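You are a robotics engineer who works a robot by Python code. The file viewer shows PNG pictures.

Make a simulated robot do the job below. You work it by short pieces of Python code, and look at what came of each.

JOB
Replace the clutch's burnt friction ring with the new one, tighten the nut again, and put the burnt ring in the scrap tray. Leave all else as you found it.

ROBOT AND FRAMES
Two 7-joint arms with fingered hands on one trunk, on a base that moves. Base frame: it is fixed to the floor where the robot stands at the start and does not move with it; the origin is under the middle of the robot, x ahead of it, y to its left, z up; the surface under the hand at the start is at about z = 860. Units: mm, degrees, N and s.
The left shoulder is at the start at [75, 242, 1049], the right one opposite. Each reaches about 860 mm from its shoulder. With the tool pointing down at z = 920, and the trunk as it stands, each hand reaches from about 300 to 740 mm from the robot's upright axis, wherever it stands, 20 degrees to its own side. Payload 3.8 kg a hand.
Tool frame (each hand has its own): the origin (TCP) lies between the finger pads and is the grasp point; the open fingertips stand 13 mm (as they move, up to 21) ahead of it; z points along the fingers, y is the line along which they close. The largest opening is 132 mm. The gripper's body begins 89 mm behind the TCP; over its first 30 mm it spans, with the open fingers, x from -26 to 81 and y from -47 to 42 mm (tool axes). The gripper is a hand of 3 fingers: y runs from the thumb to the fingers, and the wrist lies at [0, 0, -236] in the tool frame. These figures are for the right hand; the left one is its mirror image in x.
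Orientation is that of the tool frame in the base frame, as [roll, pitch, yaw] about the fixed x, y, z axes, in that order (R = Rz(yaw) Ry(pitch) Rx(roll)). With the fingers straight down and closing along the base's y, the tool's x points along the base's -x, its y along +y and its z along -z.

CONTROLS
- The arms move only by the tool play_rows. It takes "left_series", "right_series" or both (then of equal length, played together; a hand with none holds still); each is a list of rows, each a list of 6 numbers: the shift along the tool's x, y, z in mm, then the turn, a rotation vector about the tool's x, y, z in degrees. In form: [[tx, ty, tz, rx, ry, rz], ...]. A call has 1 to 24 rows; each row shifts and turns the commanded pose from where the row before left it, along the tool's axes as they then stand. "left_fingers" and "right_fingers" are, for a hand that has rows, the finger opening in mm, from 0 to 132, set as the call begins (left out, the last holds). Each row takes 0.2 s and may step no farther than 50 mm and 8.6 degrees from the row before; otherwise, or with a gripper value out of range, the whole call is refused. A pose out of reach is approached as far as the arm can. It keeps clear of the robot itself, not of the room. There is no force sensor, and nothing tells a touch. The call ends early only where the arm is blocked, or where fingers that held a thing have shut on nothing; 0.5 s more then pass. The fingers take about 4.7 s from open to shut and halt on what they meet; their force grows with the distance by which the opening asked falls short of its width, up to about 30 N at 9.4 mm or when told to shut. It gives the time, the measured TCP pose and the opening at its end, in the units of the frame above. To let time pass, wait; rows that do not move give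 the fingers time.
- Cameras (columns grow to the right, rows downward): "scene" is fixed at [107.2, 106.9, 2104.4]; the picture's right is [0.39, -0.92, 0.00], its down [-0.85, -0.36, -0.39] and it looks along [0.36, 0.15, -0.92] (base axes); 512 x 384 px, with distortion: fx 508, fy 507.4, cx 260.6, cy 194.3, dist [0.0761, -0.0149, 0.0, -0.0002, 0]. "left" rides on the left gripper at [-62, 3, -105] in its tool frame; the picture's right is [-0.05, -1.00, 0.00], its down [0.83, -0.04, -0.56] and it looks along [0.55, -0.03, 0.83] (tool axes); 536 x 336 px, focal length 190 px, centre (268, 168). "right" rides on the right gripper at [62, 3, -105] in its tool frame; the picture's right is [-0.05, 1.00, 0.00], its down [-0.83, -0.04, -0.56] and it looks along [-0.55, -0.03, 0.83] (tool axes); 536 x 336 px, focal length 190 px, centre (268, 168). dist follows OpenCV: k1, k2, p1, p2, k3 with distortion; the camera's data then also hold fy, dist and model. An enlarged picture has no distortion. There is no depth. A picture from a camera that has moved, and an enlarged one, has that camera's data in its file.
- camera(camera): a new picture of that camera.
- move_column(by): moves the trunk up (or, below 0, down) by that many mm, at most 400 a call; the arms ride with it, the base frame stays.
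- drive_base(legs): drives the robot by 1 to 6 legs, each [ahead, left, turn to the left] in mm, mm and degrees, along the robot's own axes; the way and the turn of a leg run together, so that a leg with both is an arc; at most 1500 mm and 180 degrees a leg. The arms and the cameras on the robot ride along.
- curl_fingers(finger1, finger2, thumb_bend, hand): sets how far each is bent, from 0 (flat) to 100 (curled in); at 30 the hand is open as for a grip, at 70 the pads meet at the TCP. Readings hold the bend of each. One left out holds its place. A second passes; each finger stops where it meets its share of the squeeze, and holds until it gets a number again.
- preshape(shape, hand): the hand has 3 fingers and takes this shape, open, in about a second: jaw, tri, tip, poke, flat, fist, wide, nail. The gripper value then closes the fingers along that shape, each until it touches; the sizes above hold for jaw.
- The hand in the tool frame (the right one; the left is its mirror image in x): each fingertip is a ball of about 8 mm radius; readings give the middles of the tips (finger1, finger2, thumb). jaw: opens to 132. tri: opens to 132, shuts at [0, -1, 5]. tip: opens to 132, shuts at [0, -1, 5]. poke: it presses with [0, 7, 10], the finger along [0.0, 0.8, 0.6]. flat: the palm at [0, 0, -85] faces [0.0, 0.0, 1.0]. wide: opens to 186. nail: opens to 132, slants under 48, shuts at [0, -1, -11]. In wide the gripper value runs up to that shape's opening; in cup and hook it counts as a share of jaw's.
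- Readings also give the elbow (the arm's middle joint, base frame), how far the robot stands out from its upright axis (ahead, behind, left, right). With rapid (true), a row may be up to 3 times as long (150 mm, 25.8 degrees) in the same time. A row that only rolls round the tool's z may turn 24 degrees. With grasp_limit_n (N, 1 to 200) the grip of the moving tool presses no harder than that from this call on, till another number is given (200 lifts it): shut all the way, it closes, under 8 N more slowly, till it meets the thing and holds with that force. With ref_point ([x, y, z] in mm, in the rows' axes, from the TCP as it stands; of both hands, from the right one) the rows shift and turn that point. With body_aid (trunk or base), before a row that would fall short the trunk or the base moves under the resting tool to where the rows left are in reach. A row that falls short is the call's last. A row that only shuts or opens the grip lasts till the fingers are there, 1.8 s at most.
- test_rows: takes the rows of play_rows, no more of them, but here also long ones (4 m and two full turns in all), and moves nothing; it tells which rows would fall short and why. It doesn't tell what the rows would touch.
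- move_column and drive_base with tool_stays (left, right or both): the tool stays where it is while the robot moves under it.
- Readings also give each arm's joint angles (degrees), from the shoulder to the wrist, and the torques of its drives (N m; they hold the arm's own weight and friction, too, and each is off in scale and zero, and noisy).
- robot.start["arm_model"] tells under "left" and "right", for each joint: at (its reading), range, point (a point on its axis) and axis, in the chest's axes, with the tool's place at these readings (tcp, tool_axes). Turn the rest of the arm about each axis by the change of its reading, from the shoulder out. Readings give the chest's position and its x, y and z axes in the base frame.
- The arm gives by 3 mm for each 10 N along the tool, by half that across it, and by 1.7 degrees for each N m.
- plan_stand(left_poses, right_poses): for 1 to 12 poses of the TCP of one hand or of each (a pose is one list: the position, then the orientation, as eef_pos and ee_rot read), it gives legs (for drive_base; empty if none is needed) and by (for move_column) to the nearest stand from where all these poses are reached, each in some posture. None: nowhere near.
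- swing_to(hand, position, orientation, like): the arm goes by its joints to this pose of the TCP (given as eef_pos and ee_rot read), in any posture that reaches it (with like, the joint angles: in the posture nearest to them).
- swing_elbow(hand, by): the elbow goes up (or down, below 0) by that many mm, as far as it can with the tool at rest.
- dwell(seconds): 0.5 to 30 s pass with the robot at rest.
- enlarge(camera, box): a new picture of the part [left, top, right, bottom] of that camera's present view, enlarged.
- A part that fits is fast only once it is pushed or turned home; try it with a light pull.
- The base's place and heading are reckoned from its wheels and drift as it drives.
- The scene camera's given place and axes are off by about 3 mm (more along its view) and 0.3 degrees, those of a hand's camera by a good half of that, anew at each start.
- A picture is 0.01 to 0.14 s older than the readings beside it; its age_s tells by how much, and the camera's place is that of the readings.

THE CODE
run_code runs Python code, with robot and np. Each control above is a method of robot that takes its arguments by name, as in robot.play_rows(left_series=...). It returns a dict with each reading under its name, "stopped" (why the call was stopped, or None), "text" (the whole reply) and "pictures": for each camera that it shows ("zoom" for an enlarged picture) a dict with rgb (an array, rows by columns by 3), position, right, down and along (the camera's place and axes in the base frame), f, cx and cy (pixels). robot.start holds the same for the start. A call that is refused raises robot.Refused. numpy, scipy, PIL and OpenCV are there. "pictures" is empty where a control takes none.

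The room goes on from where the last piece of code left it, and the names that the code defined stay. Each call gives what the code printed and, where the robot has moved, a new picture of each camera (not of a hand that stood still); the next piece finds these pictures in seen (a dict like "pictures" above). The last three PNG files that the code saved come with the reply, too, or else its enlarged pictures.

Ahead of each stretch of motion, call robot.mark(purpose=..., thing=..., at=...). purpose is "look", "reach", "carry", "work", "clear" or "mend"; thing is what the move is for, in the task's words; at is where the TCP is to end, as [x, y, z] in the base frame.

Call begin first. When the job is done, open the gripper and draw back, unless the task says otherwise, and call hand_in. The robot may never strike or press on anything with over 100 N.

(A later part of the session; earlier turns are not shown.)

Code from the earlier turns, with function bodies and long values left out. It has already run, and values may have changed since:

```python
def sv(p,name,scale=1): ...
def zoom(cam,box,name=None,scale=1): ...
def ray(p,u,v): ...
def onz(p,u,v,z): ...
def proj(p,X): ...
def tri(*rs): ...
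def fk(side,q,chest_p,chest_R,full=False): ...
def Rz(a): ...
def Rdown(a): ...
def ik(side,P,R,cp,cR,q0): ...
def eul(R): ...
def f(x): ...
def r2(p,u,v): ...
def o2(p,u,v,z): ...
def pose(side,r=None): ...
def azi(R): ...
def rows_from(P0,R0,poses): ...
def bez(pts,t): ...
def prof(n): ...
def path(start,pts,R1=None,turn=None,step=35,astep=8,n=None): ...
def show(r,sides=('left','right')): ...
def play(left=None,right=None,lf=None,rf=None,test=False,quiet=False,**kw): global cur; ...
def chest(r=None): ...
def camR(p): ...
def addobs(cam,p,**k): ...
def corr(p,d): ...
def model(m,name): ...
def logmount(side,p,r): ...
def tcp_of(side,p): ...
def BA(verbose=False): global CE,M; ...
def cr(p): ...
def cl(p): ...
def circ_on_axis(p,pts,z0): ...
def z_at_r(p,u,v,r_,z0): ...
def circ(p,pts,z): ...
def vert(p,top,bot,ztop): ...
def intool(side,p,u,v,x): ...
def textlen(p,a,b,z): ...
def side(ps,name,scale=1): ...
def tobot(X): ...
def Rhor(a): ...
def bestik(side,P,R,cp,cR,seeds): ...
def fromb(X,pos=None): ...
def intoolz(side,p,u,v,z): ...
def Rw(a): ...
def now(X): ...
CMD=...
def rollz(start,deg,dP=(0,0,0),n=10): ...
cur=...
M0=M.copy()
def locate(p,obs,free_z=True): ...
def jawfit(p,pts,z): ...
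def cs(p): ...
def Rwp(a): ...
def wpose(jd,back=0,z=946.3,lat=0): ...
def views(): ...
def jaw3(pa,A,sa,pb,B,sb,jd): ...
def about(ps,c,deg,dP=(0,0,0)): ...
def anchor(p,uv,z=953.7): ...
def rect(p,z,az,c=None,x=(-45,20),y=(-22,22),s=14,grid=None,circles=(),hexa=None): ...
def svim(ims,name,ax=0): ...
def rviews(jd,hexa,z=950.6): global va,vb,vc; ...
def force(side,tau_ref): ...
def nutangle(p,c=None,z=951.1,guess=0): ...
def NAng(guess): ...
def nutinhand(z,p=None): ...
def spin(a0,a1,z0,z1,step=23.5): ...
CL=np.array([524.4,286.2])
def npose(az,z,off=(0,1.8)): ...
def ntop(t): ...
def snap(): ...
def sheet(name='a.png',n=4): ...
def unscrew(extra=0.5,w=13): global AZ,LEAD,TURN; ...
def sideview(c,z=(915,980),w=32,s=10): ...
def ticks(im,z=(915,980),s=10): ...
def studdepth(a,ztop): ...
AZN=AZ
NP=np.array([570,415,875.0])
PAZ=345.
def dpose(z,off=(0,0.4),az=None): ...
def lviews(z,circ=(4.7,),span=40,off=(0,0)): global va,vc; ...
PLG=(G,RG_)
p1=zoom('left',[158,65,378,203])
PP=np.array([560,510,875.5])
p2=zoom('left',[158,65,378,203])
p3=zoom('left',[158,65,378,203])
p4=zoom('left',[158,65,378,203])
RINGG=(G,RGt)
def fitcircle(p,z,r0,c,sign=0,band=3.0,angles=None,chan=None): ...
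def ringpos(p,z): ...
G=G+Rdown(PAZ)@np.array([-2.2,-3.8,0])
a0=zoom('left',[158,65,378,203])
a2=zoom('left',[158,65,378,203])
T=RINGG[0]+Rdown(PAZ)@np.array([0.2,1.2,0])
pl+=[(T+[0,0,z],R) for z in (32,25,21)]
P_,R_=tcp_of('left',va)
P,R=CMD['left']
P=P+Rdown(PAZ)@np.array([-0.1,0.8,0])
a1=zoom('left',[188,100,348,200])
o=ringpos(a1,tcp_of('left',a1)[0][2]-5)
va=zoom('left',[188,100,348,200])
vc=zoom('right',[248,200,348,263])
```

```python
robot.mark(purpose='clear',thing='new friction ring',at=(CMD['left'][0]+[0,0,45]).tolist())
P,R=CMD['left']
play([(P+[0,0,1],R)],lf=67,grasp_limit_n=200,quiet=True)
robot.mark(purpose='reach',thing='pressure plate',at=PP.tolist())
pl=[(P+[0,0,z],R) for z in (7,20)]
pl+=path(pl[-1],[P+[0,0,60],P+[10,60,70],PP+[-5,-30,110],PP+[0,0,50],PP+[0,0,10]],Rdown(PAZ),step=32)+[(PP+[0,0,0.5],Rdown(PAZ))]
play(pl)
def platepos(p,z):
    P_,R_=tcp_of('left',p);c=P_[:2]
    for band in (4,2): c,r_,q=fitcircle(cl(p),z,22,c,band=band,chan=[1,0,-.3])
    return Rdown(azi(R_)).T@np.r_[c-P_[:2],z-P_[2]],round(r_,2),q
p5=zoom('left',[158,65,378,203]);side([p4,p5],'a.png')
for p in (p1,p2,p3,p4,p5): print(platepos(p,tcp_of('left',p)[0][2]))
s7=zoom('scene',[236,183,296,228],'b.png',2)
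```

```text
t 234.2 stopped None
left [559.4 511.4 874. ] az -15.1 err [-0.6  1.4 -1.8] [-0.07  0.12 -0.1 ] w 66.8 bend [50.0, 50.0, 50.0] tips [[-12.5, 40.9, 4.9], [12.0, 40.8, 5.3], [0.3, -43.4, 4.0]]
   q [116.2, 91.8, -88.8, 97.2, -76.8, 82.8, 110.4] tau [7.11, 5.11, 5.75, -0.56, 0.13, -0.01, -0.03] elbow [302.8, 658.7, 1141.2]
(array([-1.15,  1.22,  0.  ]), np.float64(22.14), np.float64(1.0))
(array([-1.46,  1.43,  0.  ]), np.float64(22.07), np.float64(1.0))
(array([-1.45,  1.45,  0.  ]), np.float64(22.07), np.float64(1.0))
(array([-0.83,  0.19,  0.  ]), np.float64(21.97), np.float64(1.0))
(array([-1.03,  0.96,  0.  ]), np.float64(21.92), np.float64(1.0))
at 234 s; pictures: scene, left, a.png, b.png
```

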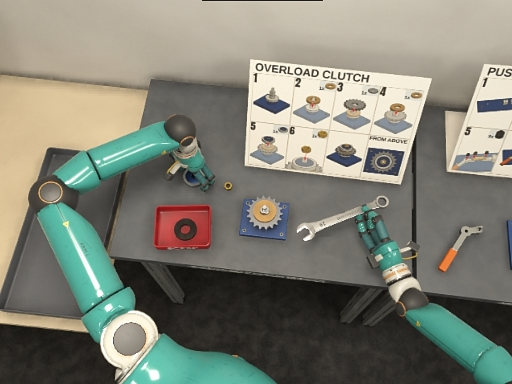

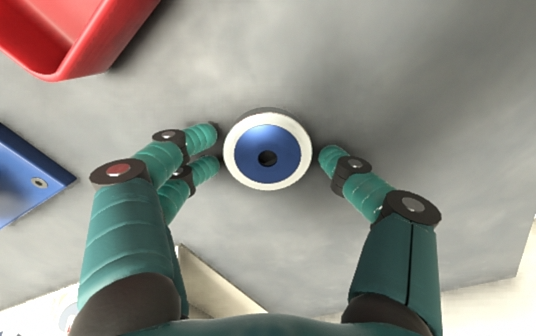

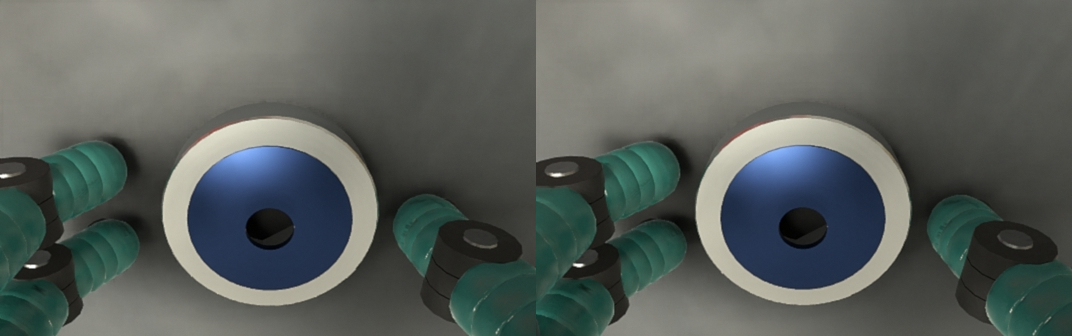

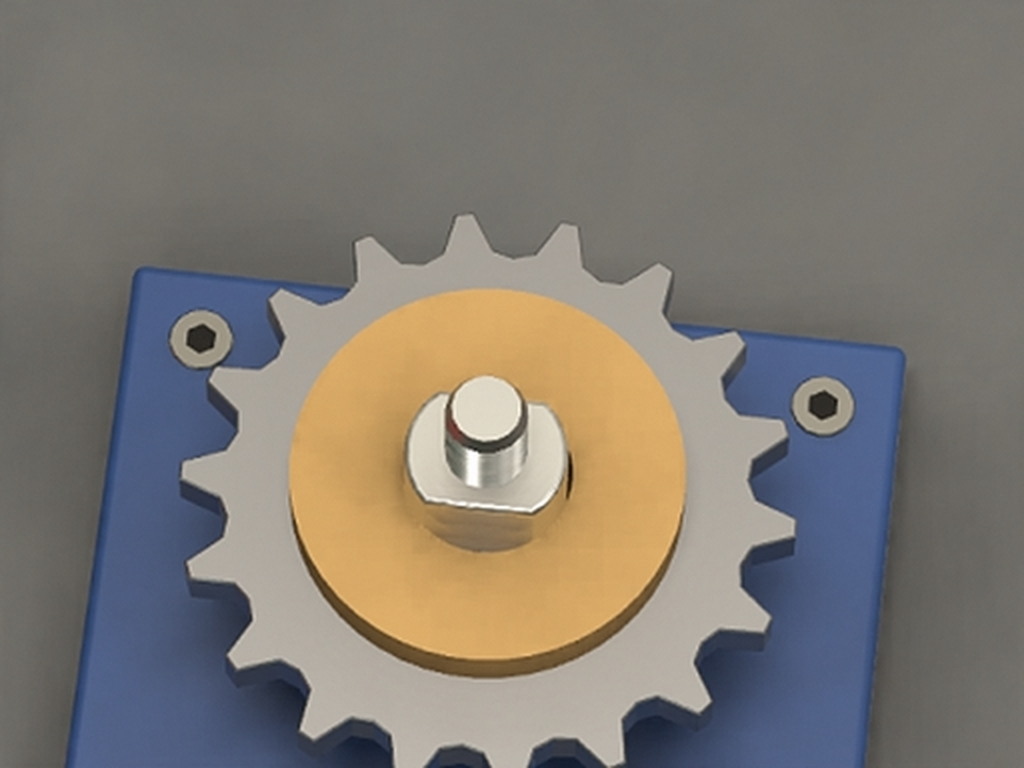

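```python
play([CMD['left']],lf=49,quiet=True);print(cur['left_width'])
robot.mark(purpose='carry',thing='pressure plate',at=PLG[0].tolist())
P,R=CMD['left']
play([(P+[0,0,z],R) for z in (3,8,15)],quiet=True)
p6=zoom('left',[158,65,378,203]);o=platepos(p6,tcp_of('left',p6)[0][2]);print(o)
if not cur['stopped'] and o[1]>21.5:
    T=PLG[0]+Rdown(PAZ)@np.array([-0.4,0,0])
    pl=path(CMD['left'],[P+[0,-5,70],T+[10,100,48],T+[0,20,50],T+[0,0,44],T+[0,0,32]],step=28)
    play(pl,quiet=True)
    def screwaxis(p):
        """clutch axis in tool-aligned coordinates, from the base plate's visible screws"""
        P_,R_=tcp_of('left',p);out=[]
        for k in ('FR','BL','FL'):
            m=M0.copy();m[:3]=[CL[0],CL[1]+.5,16.92];X=model(m,k)
            uv=proj(cl(p),X)[0]
            if not(12<uv[0]<524 and 12<uv[1]<324): continue
            c=X[:2]
            for band in (2.2,1.2): c,r_,q=fitcircle(cl(p),873.46,2.5,c,band=band,chan=[1,1,1])
            out.append((k,Rdown(azi(R_)).T@np.r_[c-X[:2]+m[:2]-P_[:2],0],round(r_,2),round(q,2)))
        return out
    p7=zoom('left',[158,35,378,195],'a.png',2)
    print('now',platepos(p7,tcp_of('left',p7)[0][2]),screwaxis(p7),tcp_of('left',p7)[0]);print('at lift',platepos(p2,tcp_of('left',p2)[0][2]),screwaxis(p2),tcp_of('left',p2)[0]);print('seated',platepos(p1,tcp_of('left',p1)[0][2]),screwaxis(p1))
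    vc=zoom('right',[248,200,348,263]);svim([ticks(sideview(vc,w=45))],'c.png')
    svim([rect(cl(p),tcp_of('left',p)[0][2]-13,PAZ,c=tcp_of('left',p)[0],x=(-5,20),y=(-12,12),s=20,grid=[0]) for p in (p2,p7)],'b.png',1)
```

```text
51.3
(array([-0.93,  1.3 ,  0.  ]), np.float64(21.9), np.float64(1.0))
now (array([-0.9,  1.4,  0. ]), np.float64(21.89), np.float64(1.0)) [('FR', array([-0.98,  1.29,  0.  ]), np.float64(2.12), np.float64(1.0)), ('BL', array([-1.53,  1.  ,  0.  ]), np.float64(2.07), np.float64(1.0)), ('FL', array([-1.38,  1.18,  0.  ]), np.float64(2.12), np.float64(1.0))] [526.63 286.76 969.26]
at lift (array([-1.46,  1.43,  0.  ]), np.float64(22.07), np.float64(1.0)) [('FR', array([-1.56,  0.06,  0.  ]), np.float64(2.12), np.float64(1.0)), ('BL', array([-2.01, -0.07,  0.  ]), np.float64(2.13), np.float64(1.0))] [525.77 285.87 971.66]
seated (array([-1.15,  1.22,  0.  ]), np.float64(22.14), np.float64(1.0)) [('FR', array([-0.92,  1.73,  0.  ]), np.float64(2.19), np.float64(1.0)), ('BL', array([-1.4 ,  1.21,  0.  ]), np.float64(2.2), np.float64(0.68))]
at 239 s; pictures: scene, left, a.png, c.png, b.png
```

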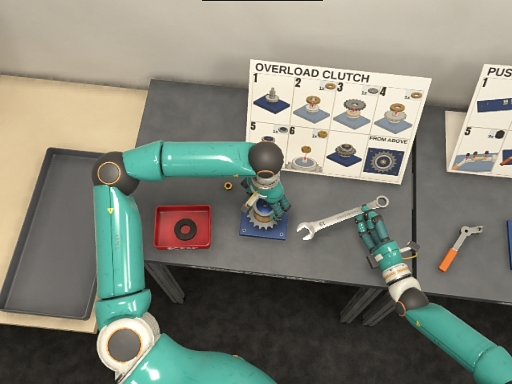

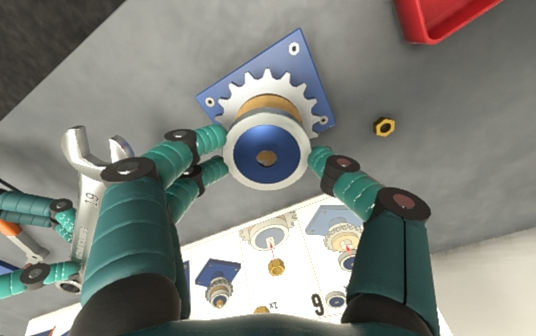

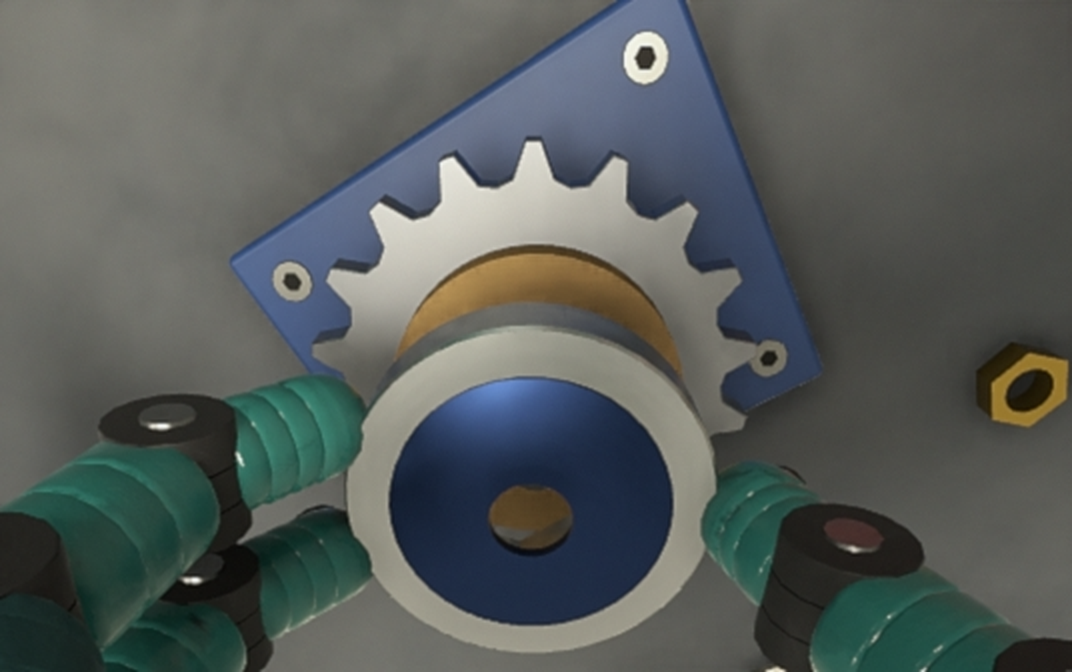

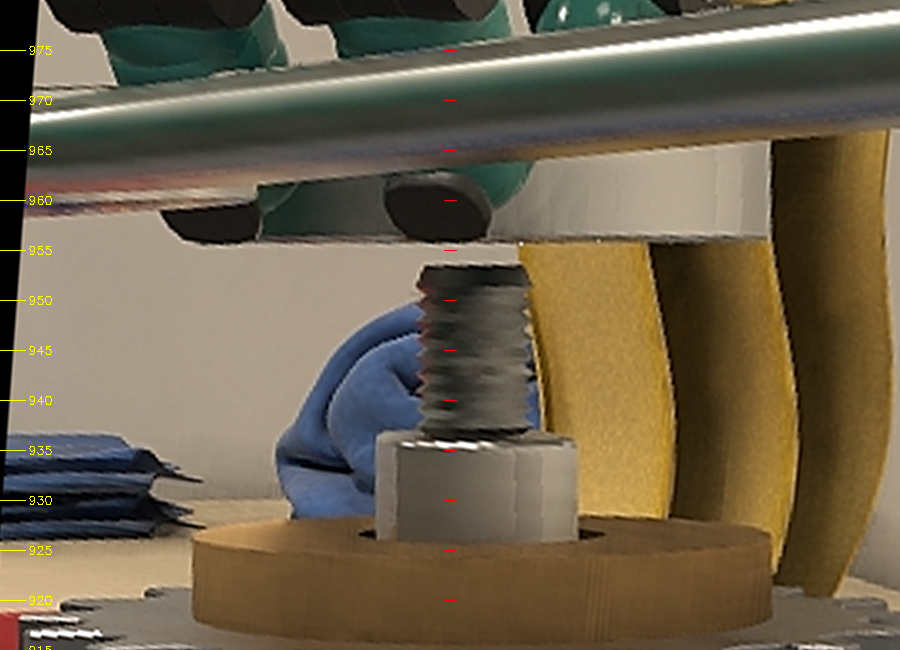

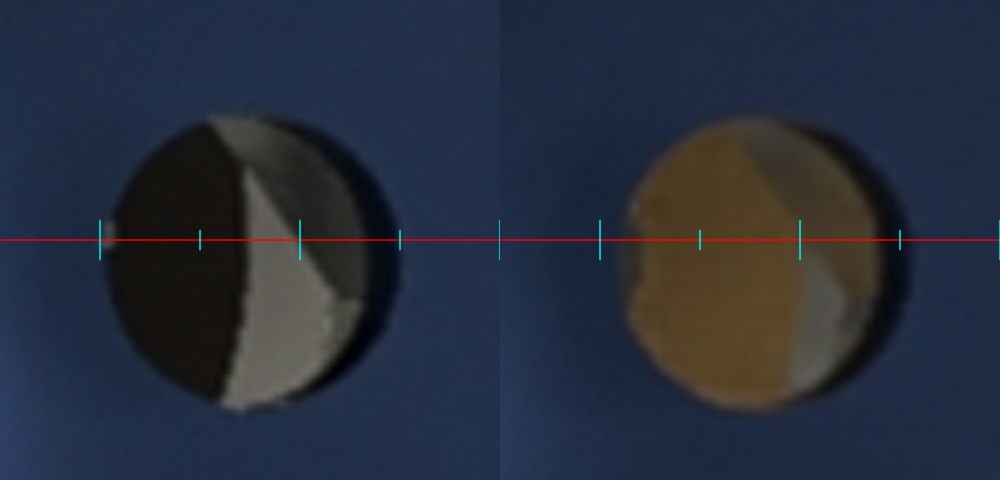

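```python
P,R=CMD['left'];P=P+Rdown(PAZ)@np.array([-0.3,-0.2,0]);zA=tcp_of('left',p7)[0][2]
play([(P+[0,0,-z],R) for z in (3,8,13,16,18.5,20.5,23.5)])
a1=zoom('left',[158,35,378,195]);zB=tcp_of('left',a1)[0][2];o=platepos(a1,zB);print(zA-zB,o,screwaxis(a1))
if zA-zB>21.5 and o[1]<22.15:
    play([(P+[0,0,-z],R) for z in (27,29.5,31)])
va=zoom('left',[158,35,378,195]);zB=tcp_of('left',va)[0][2];print(zA-zB,platepos(va,zB),screwaxis(va));side([a1,va],'a.png')
vc=zoom('right',[248,200,348,263]);svim([ticks(sideview(vc,z=(900,965),w=45),z=(900,965))],'c.png')
```

```text
t 241.1 stopped None
left [523.4 288.  947.5] az -15.0 err [-0.52  0.12 -2.2 ] [ 0.03  0.1  -0.  ] w 51.4 bend [55.0, 54.0, 54.0] tips [[-11.7, 34.0, 5.1], [12.2, 33.8, 5.0], [0.0, -34.5, 3.6]]
   q [130.2, 68.2, -84.6, 102.7, -70.9, 89.9, 142.8] tau [10.23, 2.53, 6.47, -1.12, 0.24, -0.05, -0.01] elbow [385.8, 552.5, 1177.0]
21.182058061033786 (array([-0.67,  1.14,  0.  ]), np.float64(21.97), np.float64(0.9888888888888889)) [('FR', array([0.18, 0.87, 0.  ]), np.float64(2.13), np.float64(1.0)), ('BL', array([-0.24,  0.21,  0.  ]), np.float64(1.97), np.float64(0.97)), ('FL', array([-0.29,  0.56,  0.  ]), np.float64(2.14), np.float64(1.0))]
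21.182058061033786 (array([-0.67,  1.14,  0.  ]), np.float64(21.97), np.float64(0.9888888888888889)) [('FR', array([0.16, 0.88, 0.  ]), np.float64(2.13), np.float64(1.0)), ('BL', array([-0.23,  0.22,  0.  ]), np.float64(1.97), np.float64(0.98)), ('FL', array([-0.29,  0.55,  0.  ]), np.float64(2.14), np.float64(1.0))]
at 241 s; pictures: scene, left, a.png, c.png
```

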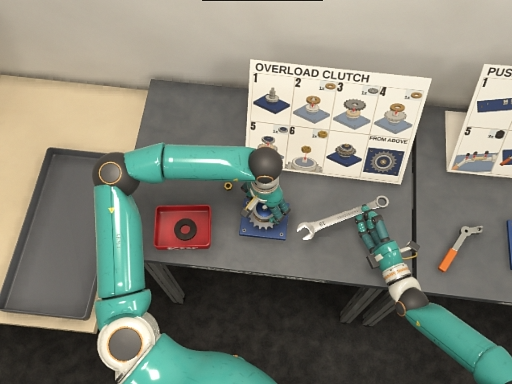

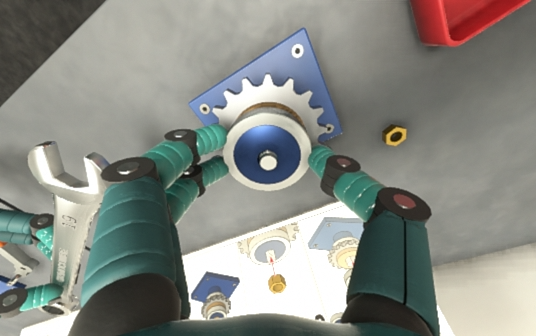

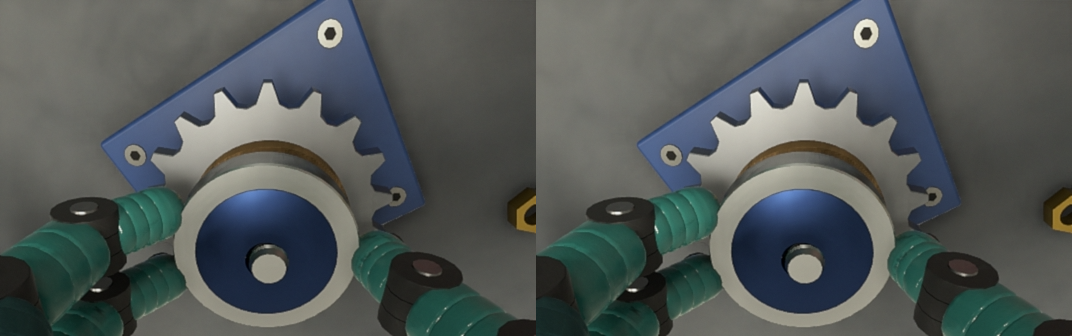

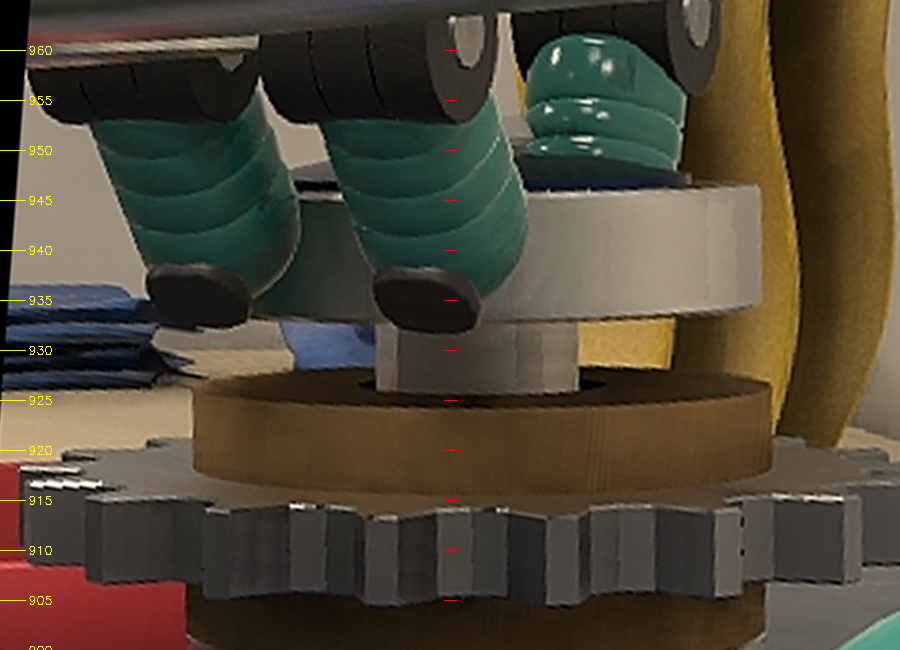

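```python
P,R=CMD['left'];P=P+Rdown(PAZ)@np.array([0.3,-0.3,0])
play([(P+[0,0,-z],R) for z in (3,6,8,9)])
va=zoom('left',[158,35,378,195]);zB=tcp_of('left',va)[0][2];print(zB,platepos(va,zB),screwaxis(va));side([a1,va],'a.png')
vc=zoom('right',[248,200,348,263]);svim([ticks(sideview(vc,z=(900,965),w=45),z=(900,965))],'c.png')
```

```text
t 242.1 stopped None
left [524.8 287.7 939.7] az -15.1 err [ 0.51 -0.39 -1.  ] [ 0.05  0.19 -0.1 ] w 51.4 bend [55.0, 55.0, 54.0] tips [[-12.2, 33.3, 5.4], [11.6, 32.5, 5.5], [0.3, -35.0, 3.6]]
   q [129.3, 68.1, -84.8, 103.0, -71.6, 89.1, 142.9] tau [9.61, 2.02, 6.42, -1.53, 0.17, -0.36, -0.13] elbow [388.0, 552.6, 1170.9]
939.8081087040878 (array([-0.69,  0.73,  0.  ]), np.float64(22.01), np.float64(1.0)) [('FR', array([-0.17,  1.15,  0.  ]), np.float64(2.14), np.float64(1.0)), ('BL', array([-0.81,  0.24,  0.  ]), np.float64(1.77), np.float64(0.78)), ('FL', array([-0.62,  0.76,  0.  ]), np.float64(2.14), np.float64(1.0))]
at 242 s; pictures: scene, left, a.png, c.png
```

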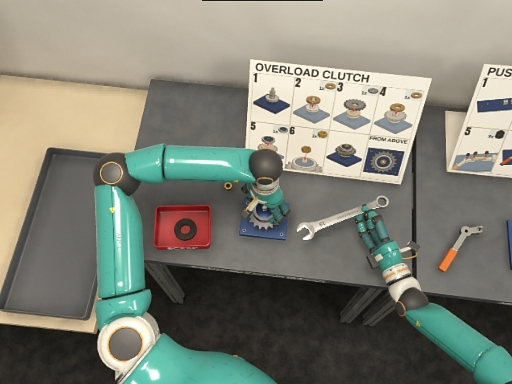

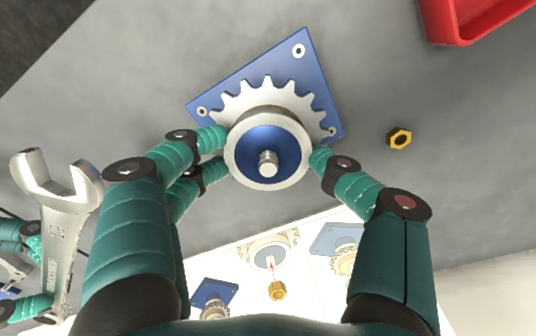

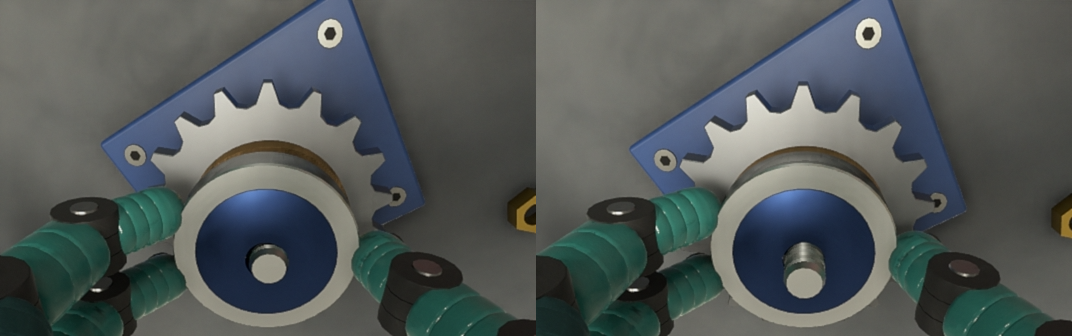

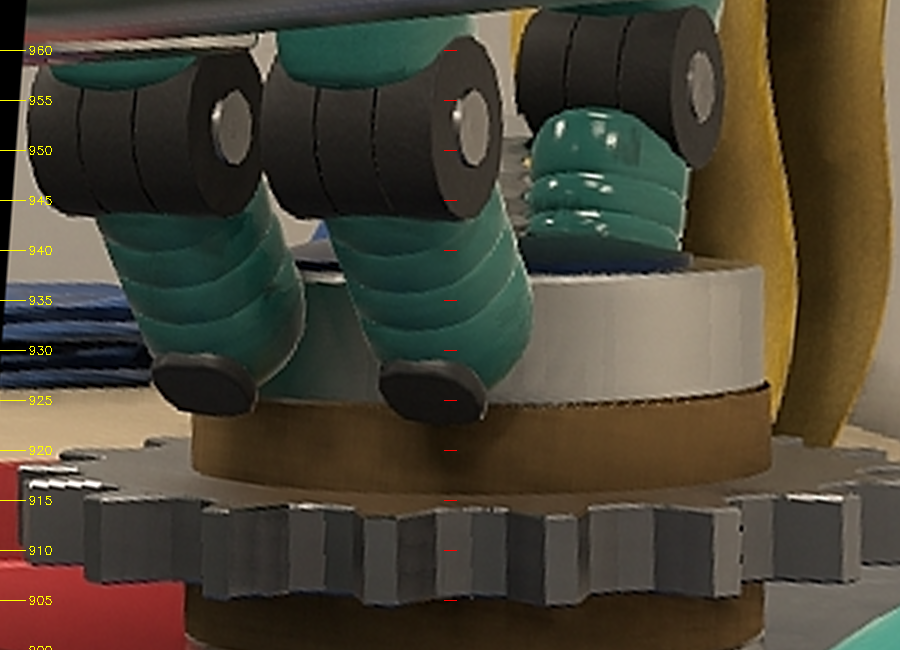

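```python
robot.mark(purpose='clear',thing='pressure plate',at=(CMD['left'][0]+[0,0,35]).tolist())
P,R=CMD['left']
play([(P+[0,0,1],R)],lf=62,quiet=True)
play([(P+[0,0,z],R) for z in (8,20)],quiet=True)
AZ=366.6
NG=NP+Rdown(AZN)@np.array([0.2,1.1,0])-Rdown(AZ)@np.array([0,1.8,0]);RN=Rdown(AZ)
robot.mark(purpose='reach',thing='nut',at=NG.tolist())
pl=path(CMD['left'],[P+[0,5,50],P+[15,70,55],NG+[0,0,105],NG+[0,0,50],NG+[0,0,14]],RN,step=24)
play(pl,lf=27)
va=zoom('left',[188,90,348,190],'a.png',2);print(nutinhand(871.7,va))
vc=zoom('right',[248,200,348,263]);svim([ticks(sideview(vc,z=(900,965),w=45),z=(900,965))],'c.png')
```

```text
t 246.3 stopped None
left [569.8 413.8 885.6] az 6.5 err [-0.15 -1.88 -3.4 ] [-0.01  0.1  -0.1 ] w 27.3 bend [62.0, 62.0, 62.0] tips [[-11.8, 21.5, 5.3], [11.7, 21.9, 4.7], [-0.4, -22.8, 3.9]]
   q [120.7, 80.7, -88.4, 97.8, -76.4, 84.3, 144.5] tau [8.97, 5.2, 6.43, -0.99, -0.01, -0.05, -0.01] elbow [348.4, 614.5, 1144.6]
(array([ 0.19,  1.62, 14.01]), np.float64(0.1), np.float64(9.44))
at 246 s; pictures: scene, left, a.png, c.png
```

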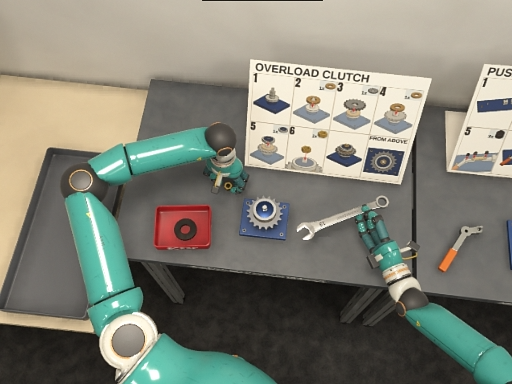

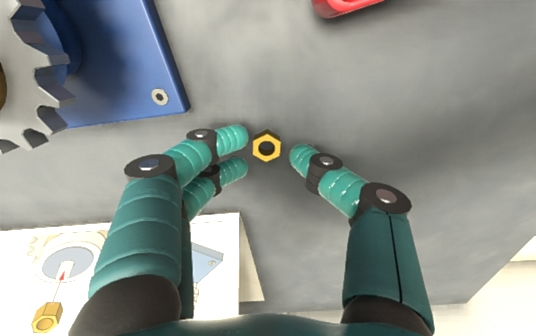

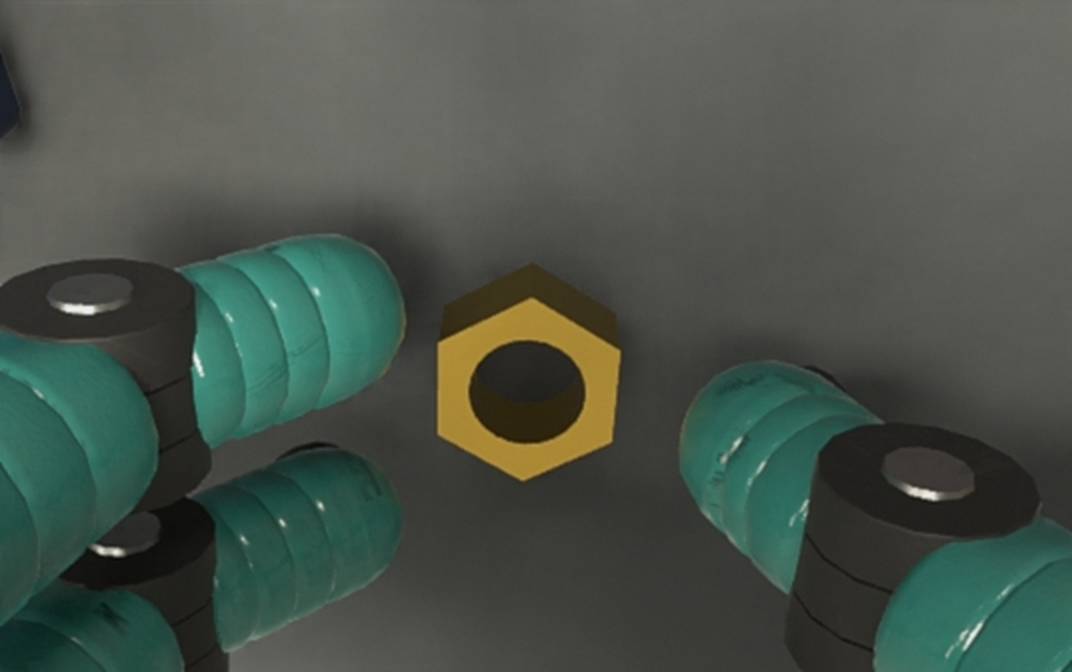

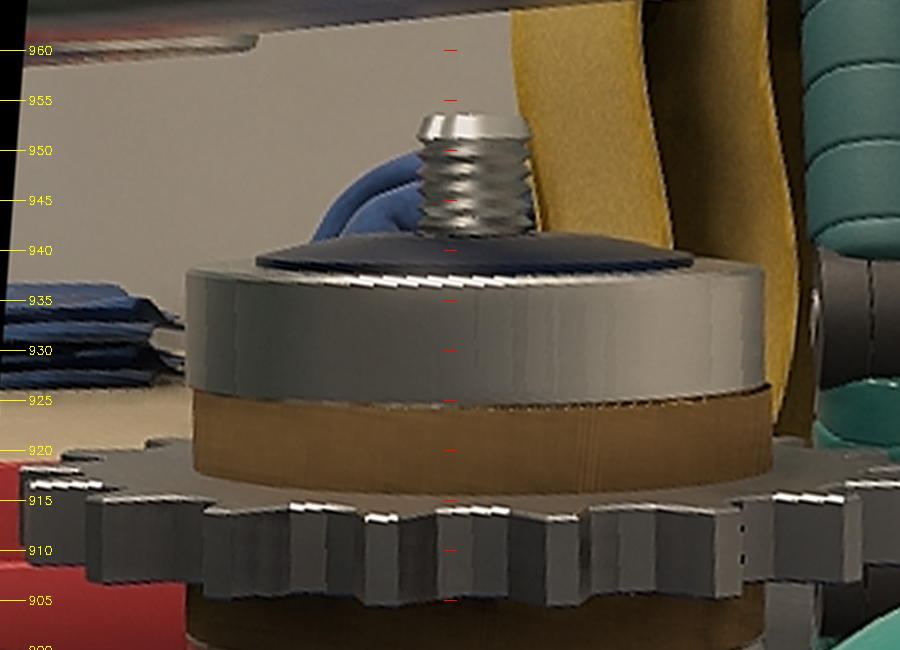

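```python
P,R=CMD['left']
play([(P+[0,0,-z],R) for z in (5,10,13)],quiet=True)
play([CMD['left']],lf=13,grasp_limit_n=5)
a0=zoom('left',[218,125,318,188]);print(nutinhand(871.7,a0))
robot.mark(purpose='carry',thing='nut',at=npose(AZ,960)[0].tolist())
P,R=CMD['left']
play([(P+[0,0,z],R) for z in (3,8,15)],quiet=True)
a1=zoom('left',[218,125,318,188]);o=nutinhand(tcp_of('left',a1)[0][2]-2.7,a1);print(o,cur['left_width'])
if not cur['stopped'] and o[2]>9.35:
    T=npose(AZ,971.5,off=(o[0][0]+0.8,o[0][1]+0.3))[0]
    pl=path(CMD['left'],[P+[0,-3,75],T+[15,60,22],T+[0,5,18],T],step=25)
    t=play(pl,test=True)
    if 'fall short' not in t['text']: play(pl)
a2=zoom('left',[218,125,318,188]);side([a0,a1,a2],'a.png');print(nutinhand(tcp_of('left',a2)[0][2]-2.7,a2),screwaxis(zoom('left',[158,35,378,195])),tcp_of('left',a2)[0])
vc=zoom('right',[248,200,348,263]);svim([ticks(sideview(vc,w=45))],'c.png')
```

```text
t 248.2 stopped None
left [570.2 414.3 874. ] az 6.4 err [ 0.25 -1.38 -2.  ] [-0.11  0.09 -0.2 ] w 16.1 bend [67.0, 66.0, 65.0] tips [[-12.4, 14.0, 5.3], [12.3, 15.8, 5.1], [0.0, -15.2, 2.6]]
   q [121.1, 80.5, -91.0, 98.1, -76.5, 82.0, 144.4] tau [8.39, 4.76, 5.8, -0.86, 0.03, 0.06, -0.08] elbow [348.6, 612.5, 1146.7]
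(array([-0.42,  2.24,  2.27]), np.float64(-0.3), np.float64(9.43))
(array([-0.56,  2.41,  2.71]), np.float64(-0.5), np.float64(9.35)) 13.5
(array([-0.56,  2.41,  2.71]), np.float64(-0.5), np.float64(9.31)) [('BL', array([-60.97, 121.19,   0.  ]), np.float64(3.03), np.float64(0.34))] [571.74 413.03 888.37]
at 249 s; pictures: scene, left, a.png, c.png
```

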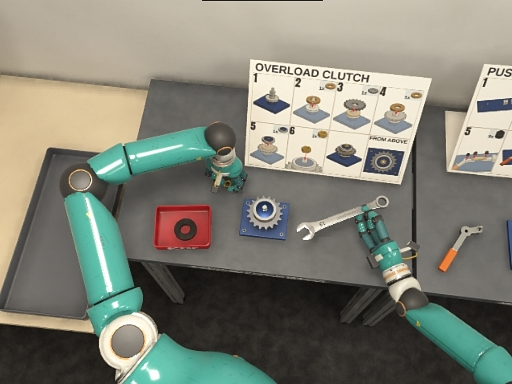

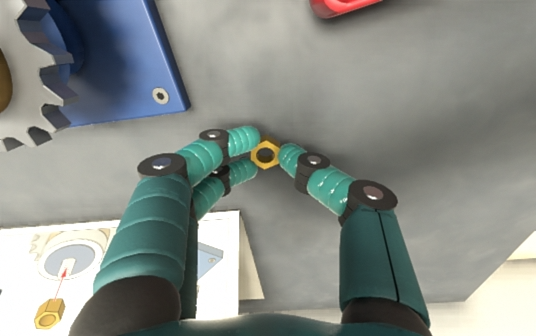

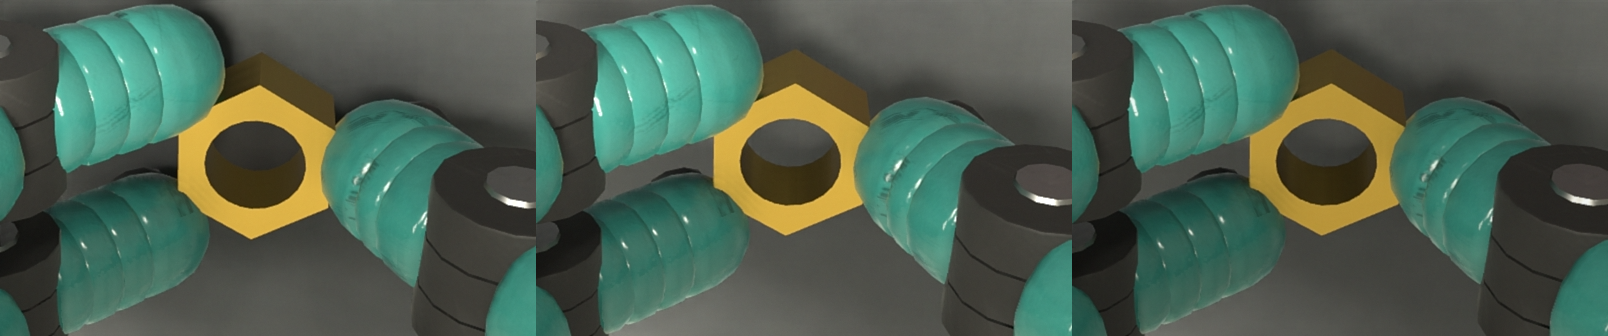

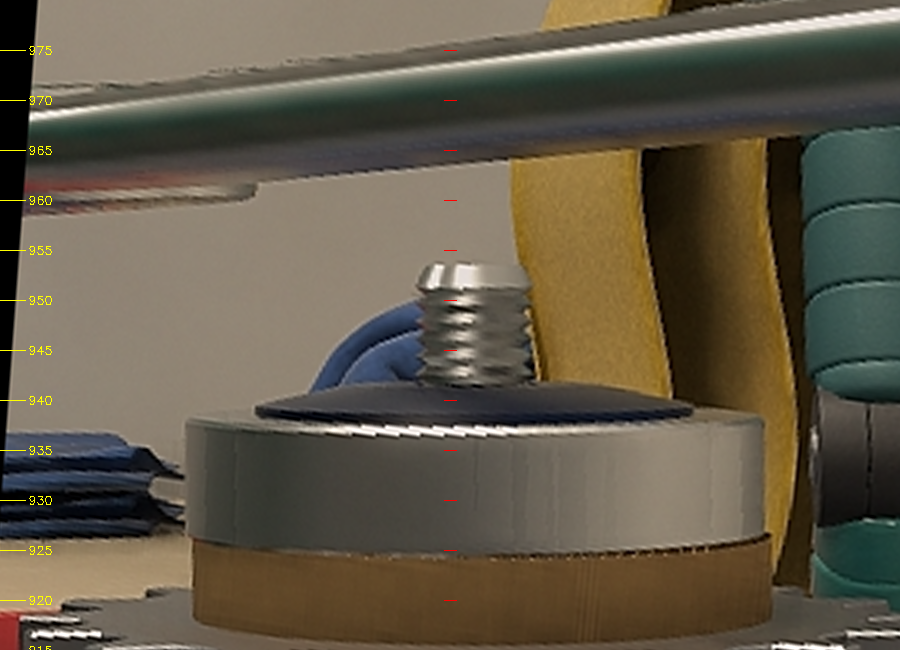

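```python
P,R=CMD['left']
T=npose(AZ,971.8,off=(-0.3+0.6,2.4+0.6))[0]
pl=path(CMD['left'],[P+[0,-3,60],T+[15,60,22],T+[0,5,18],T],step=25)
t=play(pl,test=True)
if 'fall short' not in t['text']: play(pl)
a2=zoom('left',[218,110,318,188],'a.png',2);print(nutinhand(tcp_of('left',a2)[0][2]-3.1,a2),screwaxis(zoom('left',[158,35,378,195])),tcp_of('left',a2)[0])
vc=zoom('right',[248,200,348,263]);svim([ticks(sideview(vc,w=45))],'c.png')
P_,R_=tcp_of('left',a2);svim([rect(cl(a2),953.7,azi(R_),c=P_,x=(-15,15),y=(-15,15),s=24,circles=(5,),grid=[0])],'b.png')
```

```text
every row is in reach
left fingertips at the last pose, as now bent (base frame): [[514.0, 273.0, 965.0], [538.0, 275.0, 965.0], [523.0, 303.0, 966.0]]
t 251.7 stopped None
left [525.2 289.  970.8] az 6.4 err [ 1.44 -0.15 -1.  ] [-0.01  0.1  -0.2 ] w 12.4 bend [67.0, 66.0, 66.0] tips [[-12.4, 14.0, 5.3], [12.3, 15.8, 5.1], [0.4, -14.7, 3.9]]
   q [133.6, 68.4, -85.7, 101.1, -68.5, 91.4, 163.3] tau [9.78, 3.71, 6.06, -1.51, 0.04, -0.02, -0.13] elbow [381.2, 549.3, 1189.2]
(array([-0.74,  2.08,  3.1 ]), np.float64(0.7), np.float64(9.35)) [('FR', array([-0.13,  1.5 ,  0.  ]), np.float64(2.11), np.float64(1.0)), ('BL', array([-1.61,  1.48,  0.  ]), np.float64(3.12), np.float64(0.48)), ('FL', array([-0.35,  1.45,  0.  ]), np.float64(2.11), np.float64(1.0))] [525.14 287.34 969.74]
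at 252 s; pictures: scene, left, a.png, c.png, b.png
```

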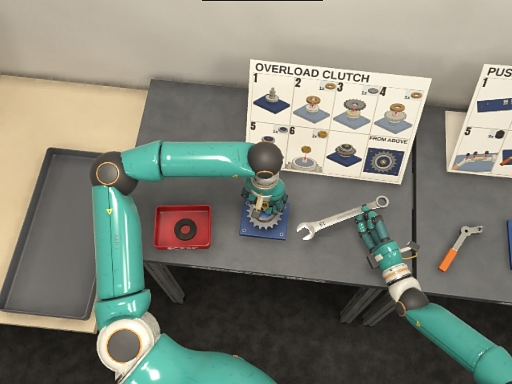

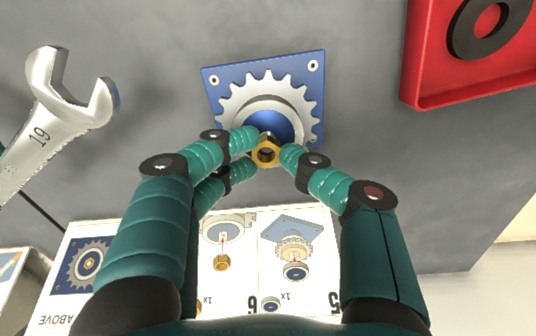

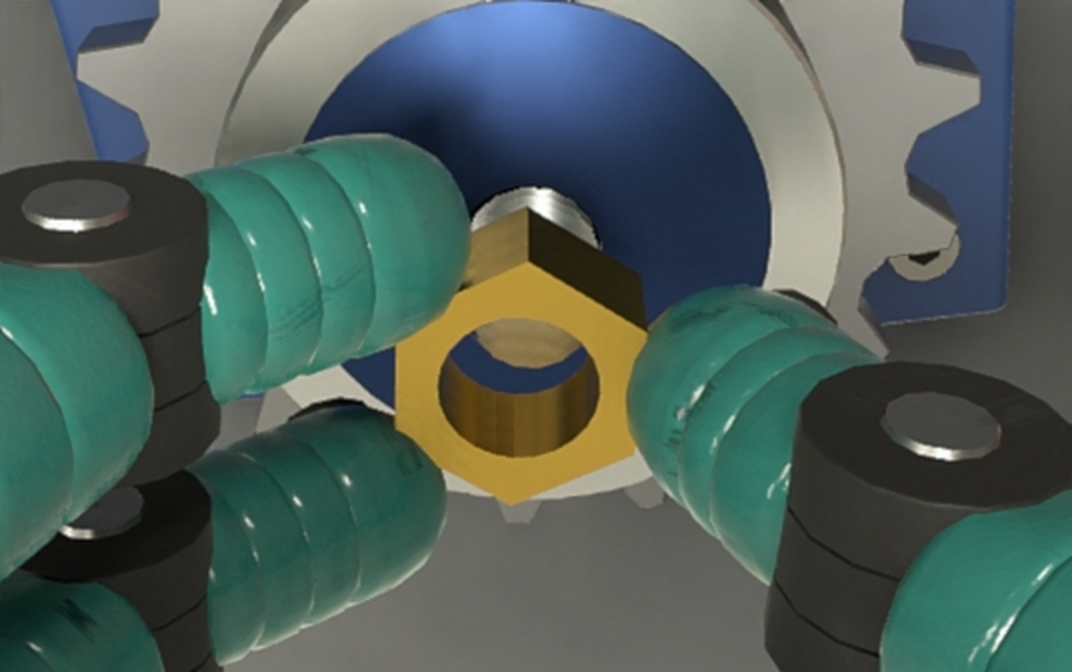

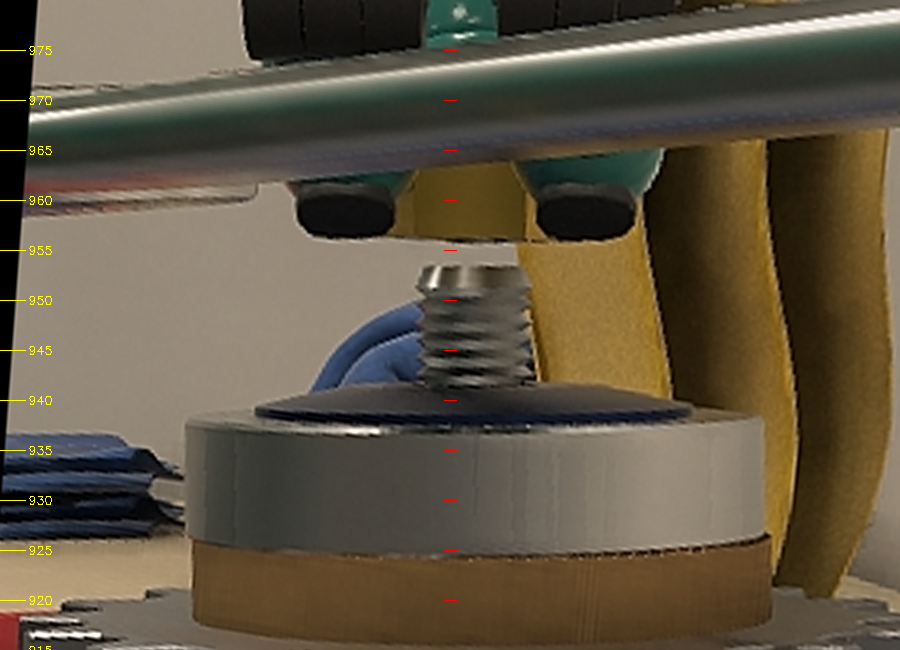

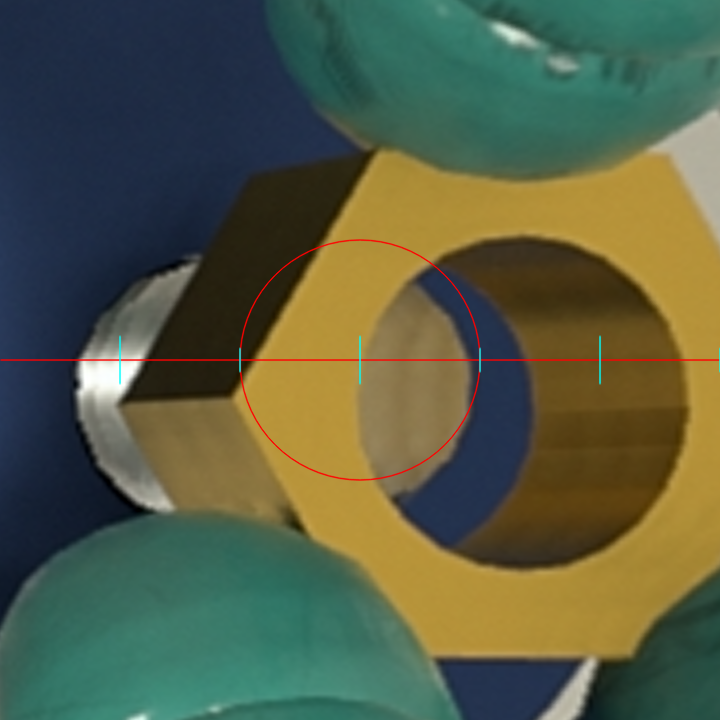

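```python
P,R=CMD['left'];P=P+R@np.array([0.15,-0.9,0])
play([(P+[0,0,-z],R) for z in (0.5,2.5,5,8,10.3)])
def nv():
    a,c=snap();z=tcp_of('left',a)[0][2];print('tcp z',round(z,1),nutinhand(z-3.1,a));sheet(n=1)
    svim([ticks(sideview(c,w=32))],'c.png')
nv()
```

```text
t 253.0 stopped None
left [524.  289.2 960.2] az 6.4 err [ 0.2  -0.86 -1.3 ] [-0.01  0.1  -0.2 ] w 12.0 bend [66.0, 65.0, 67.0] tips [[-11.9, 14.9, 6.3], [12.0, 14.6, 5.5], [0.1, -15.3, 4.3]]
   q [132.6, 68.6, -85.9, 102.0, -69.4, 90.3, 163.5] tau [9.35, 3.79, 5.63, -1.37, 0.04, -0.04, -0.08] elbow [382.7, 552.6, 1186.4]
tcp z 960.2 (array([-0.52,  2.16,  3.1 ]), np.float64(-0.3), np.float64(9.46))
at 253 s; pictures: scene, left, a.png, c.png
```

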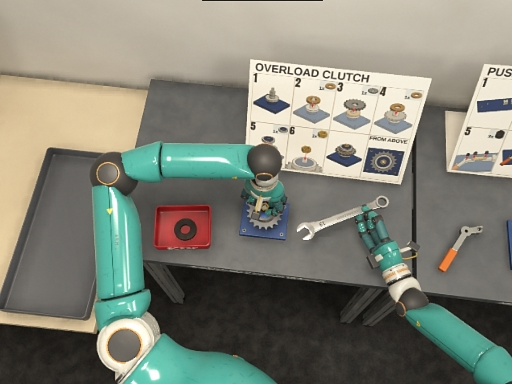

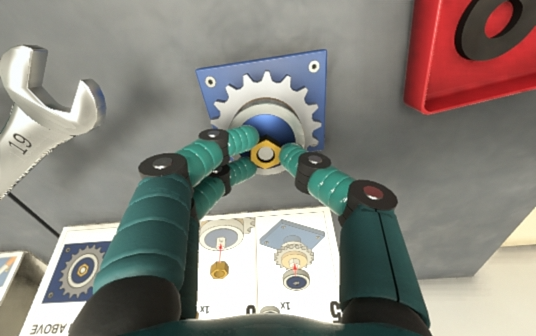

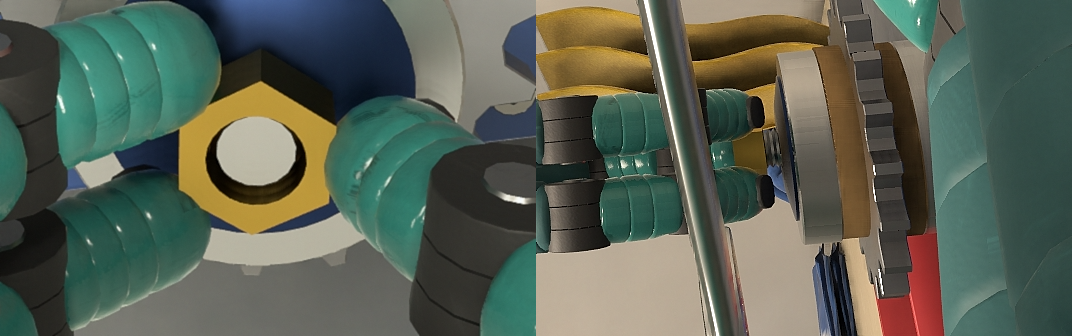

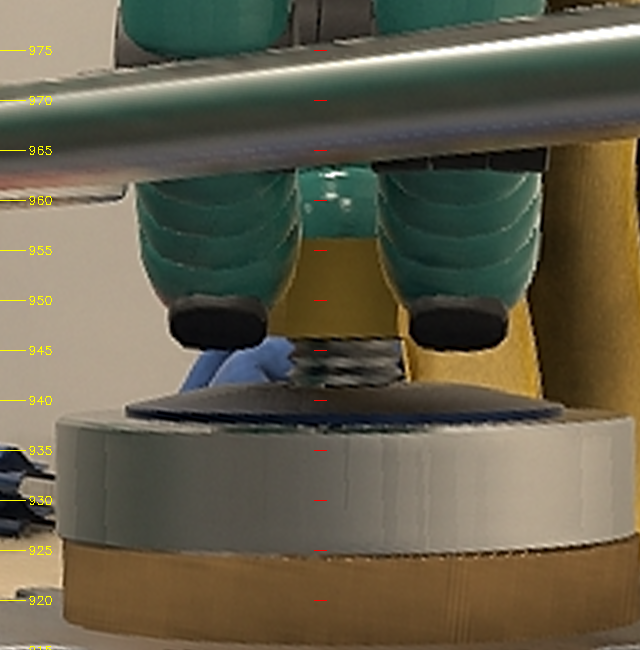

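```python
CL=np.array([523.8,287.6])
z0=CMD['left'][0][2]
robot.mark(purpose='work',thing='nut (screw on)',at=npose(AZ-300,955)[0].tolist())
play([npose(AZ,z0-0.7)]+spin(AZ,AZ-300,z0-0.7,z0-2.5),lf=13,grasp_limit_n=200);AZ-=300;DOWN=300
nv()
```

```text
t 256.6 stopped None
left [522.2 286.6 957.2] az 66.6 err [ 0.05 -1.71 -1.8 ] [-0.18  0.08 -0.  ] w 13.1 bend [67.0, 65.0, 66.0] tips [[-12.0, 13.5, 4.9], [12.0, 14.6, 5.5], [0.1, -15.3, 4.3]]
   q [114.9, 64.8, -61.8, 102.0, -78.3, 102.6, -132.2] tau [10.63, 6.03, 6.22, -1.53, -0.36, 0.07, -0.14] elbow [400.6, 551.6, 1125.1]
tcp z 956.0 (array([1.45, 1.61, 3.09]), np.float64(22.2), np.float64(9.63))
at 257 s; pictures: scene, left, a.png, c.png
```

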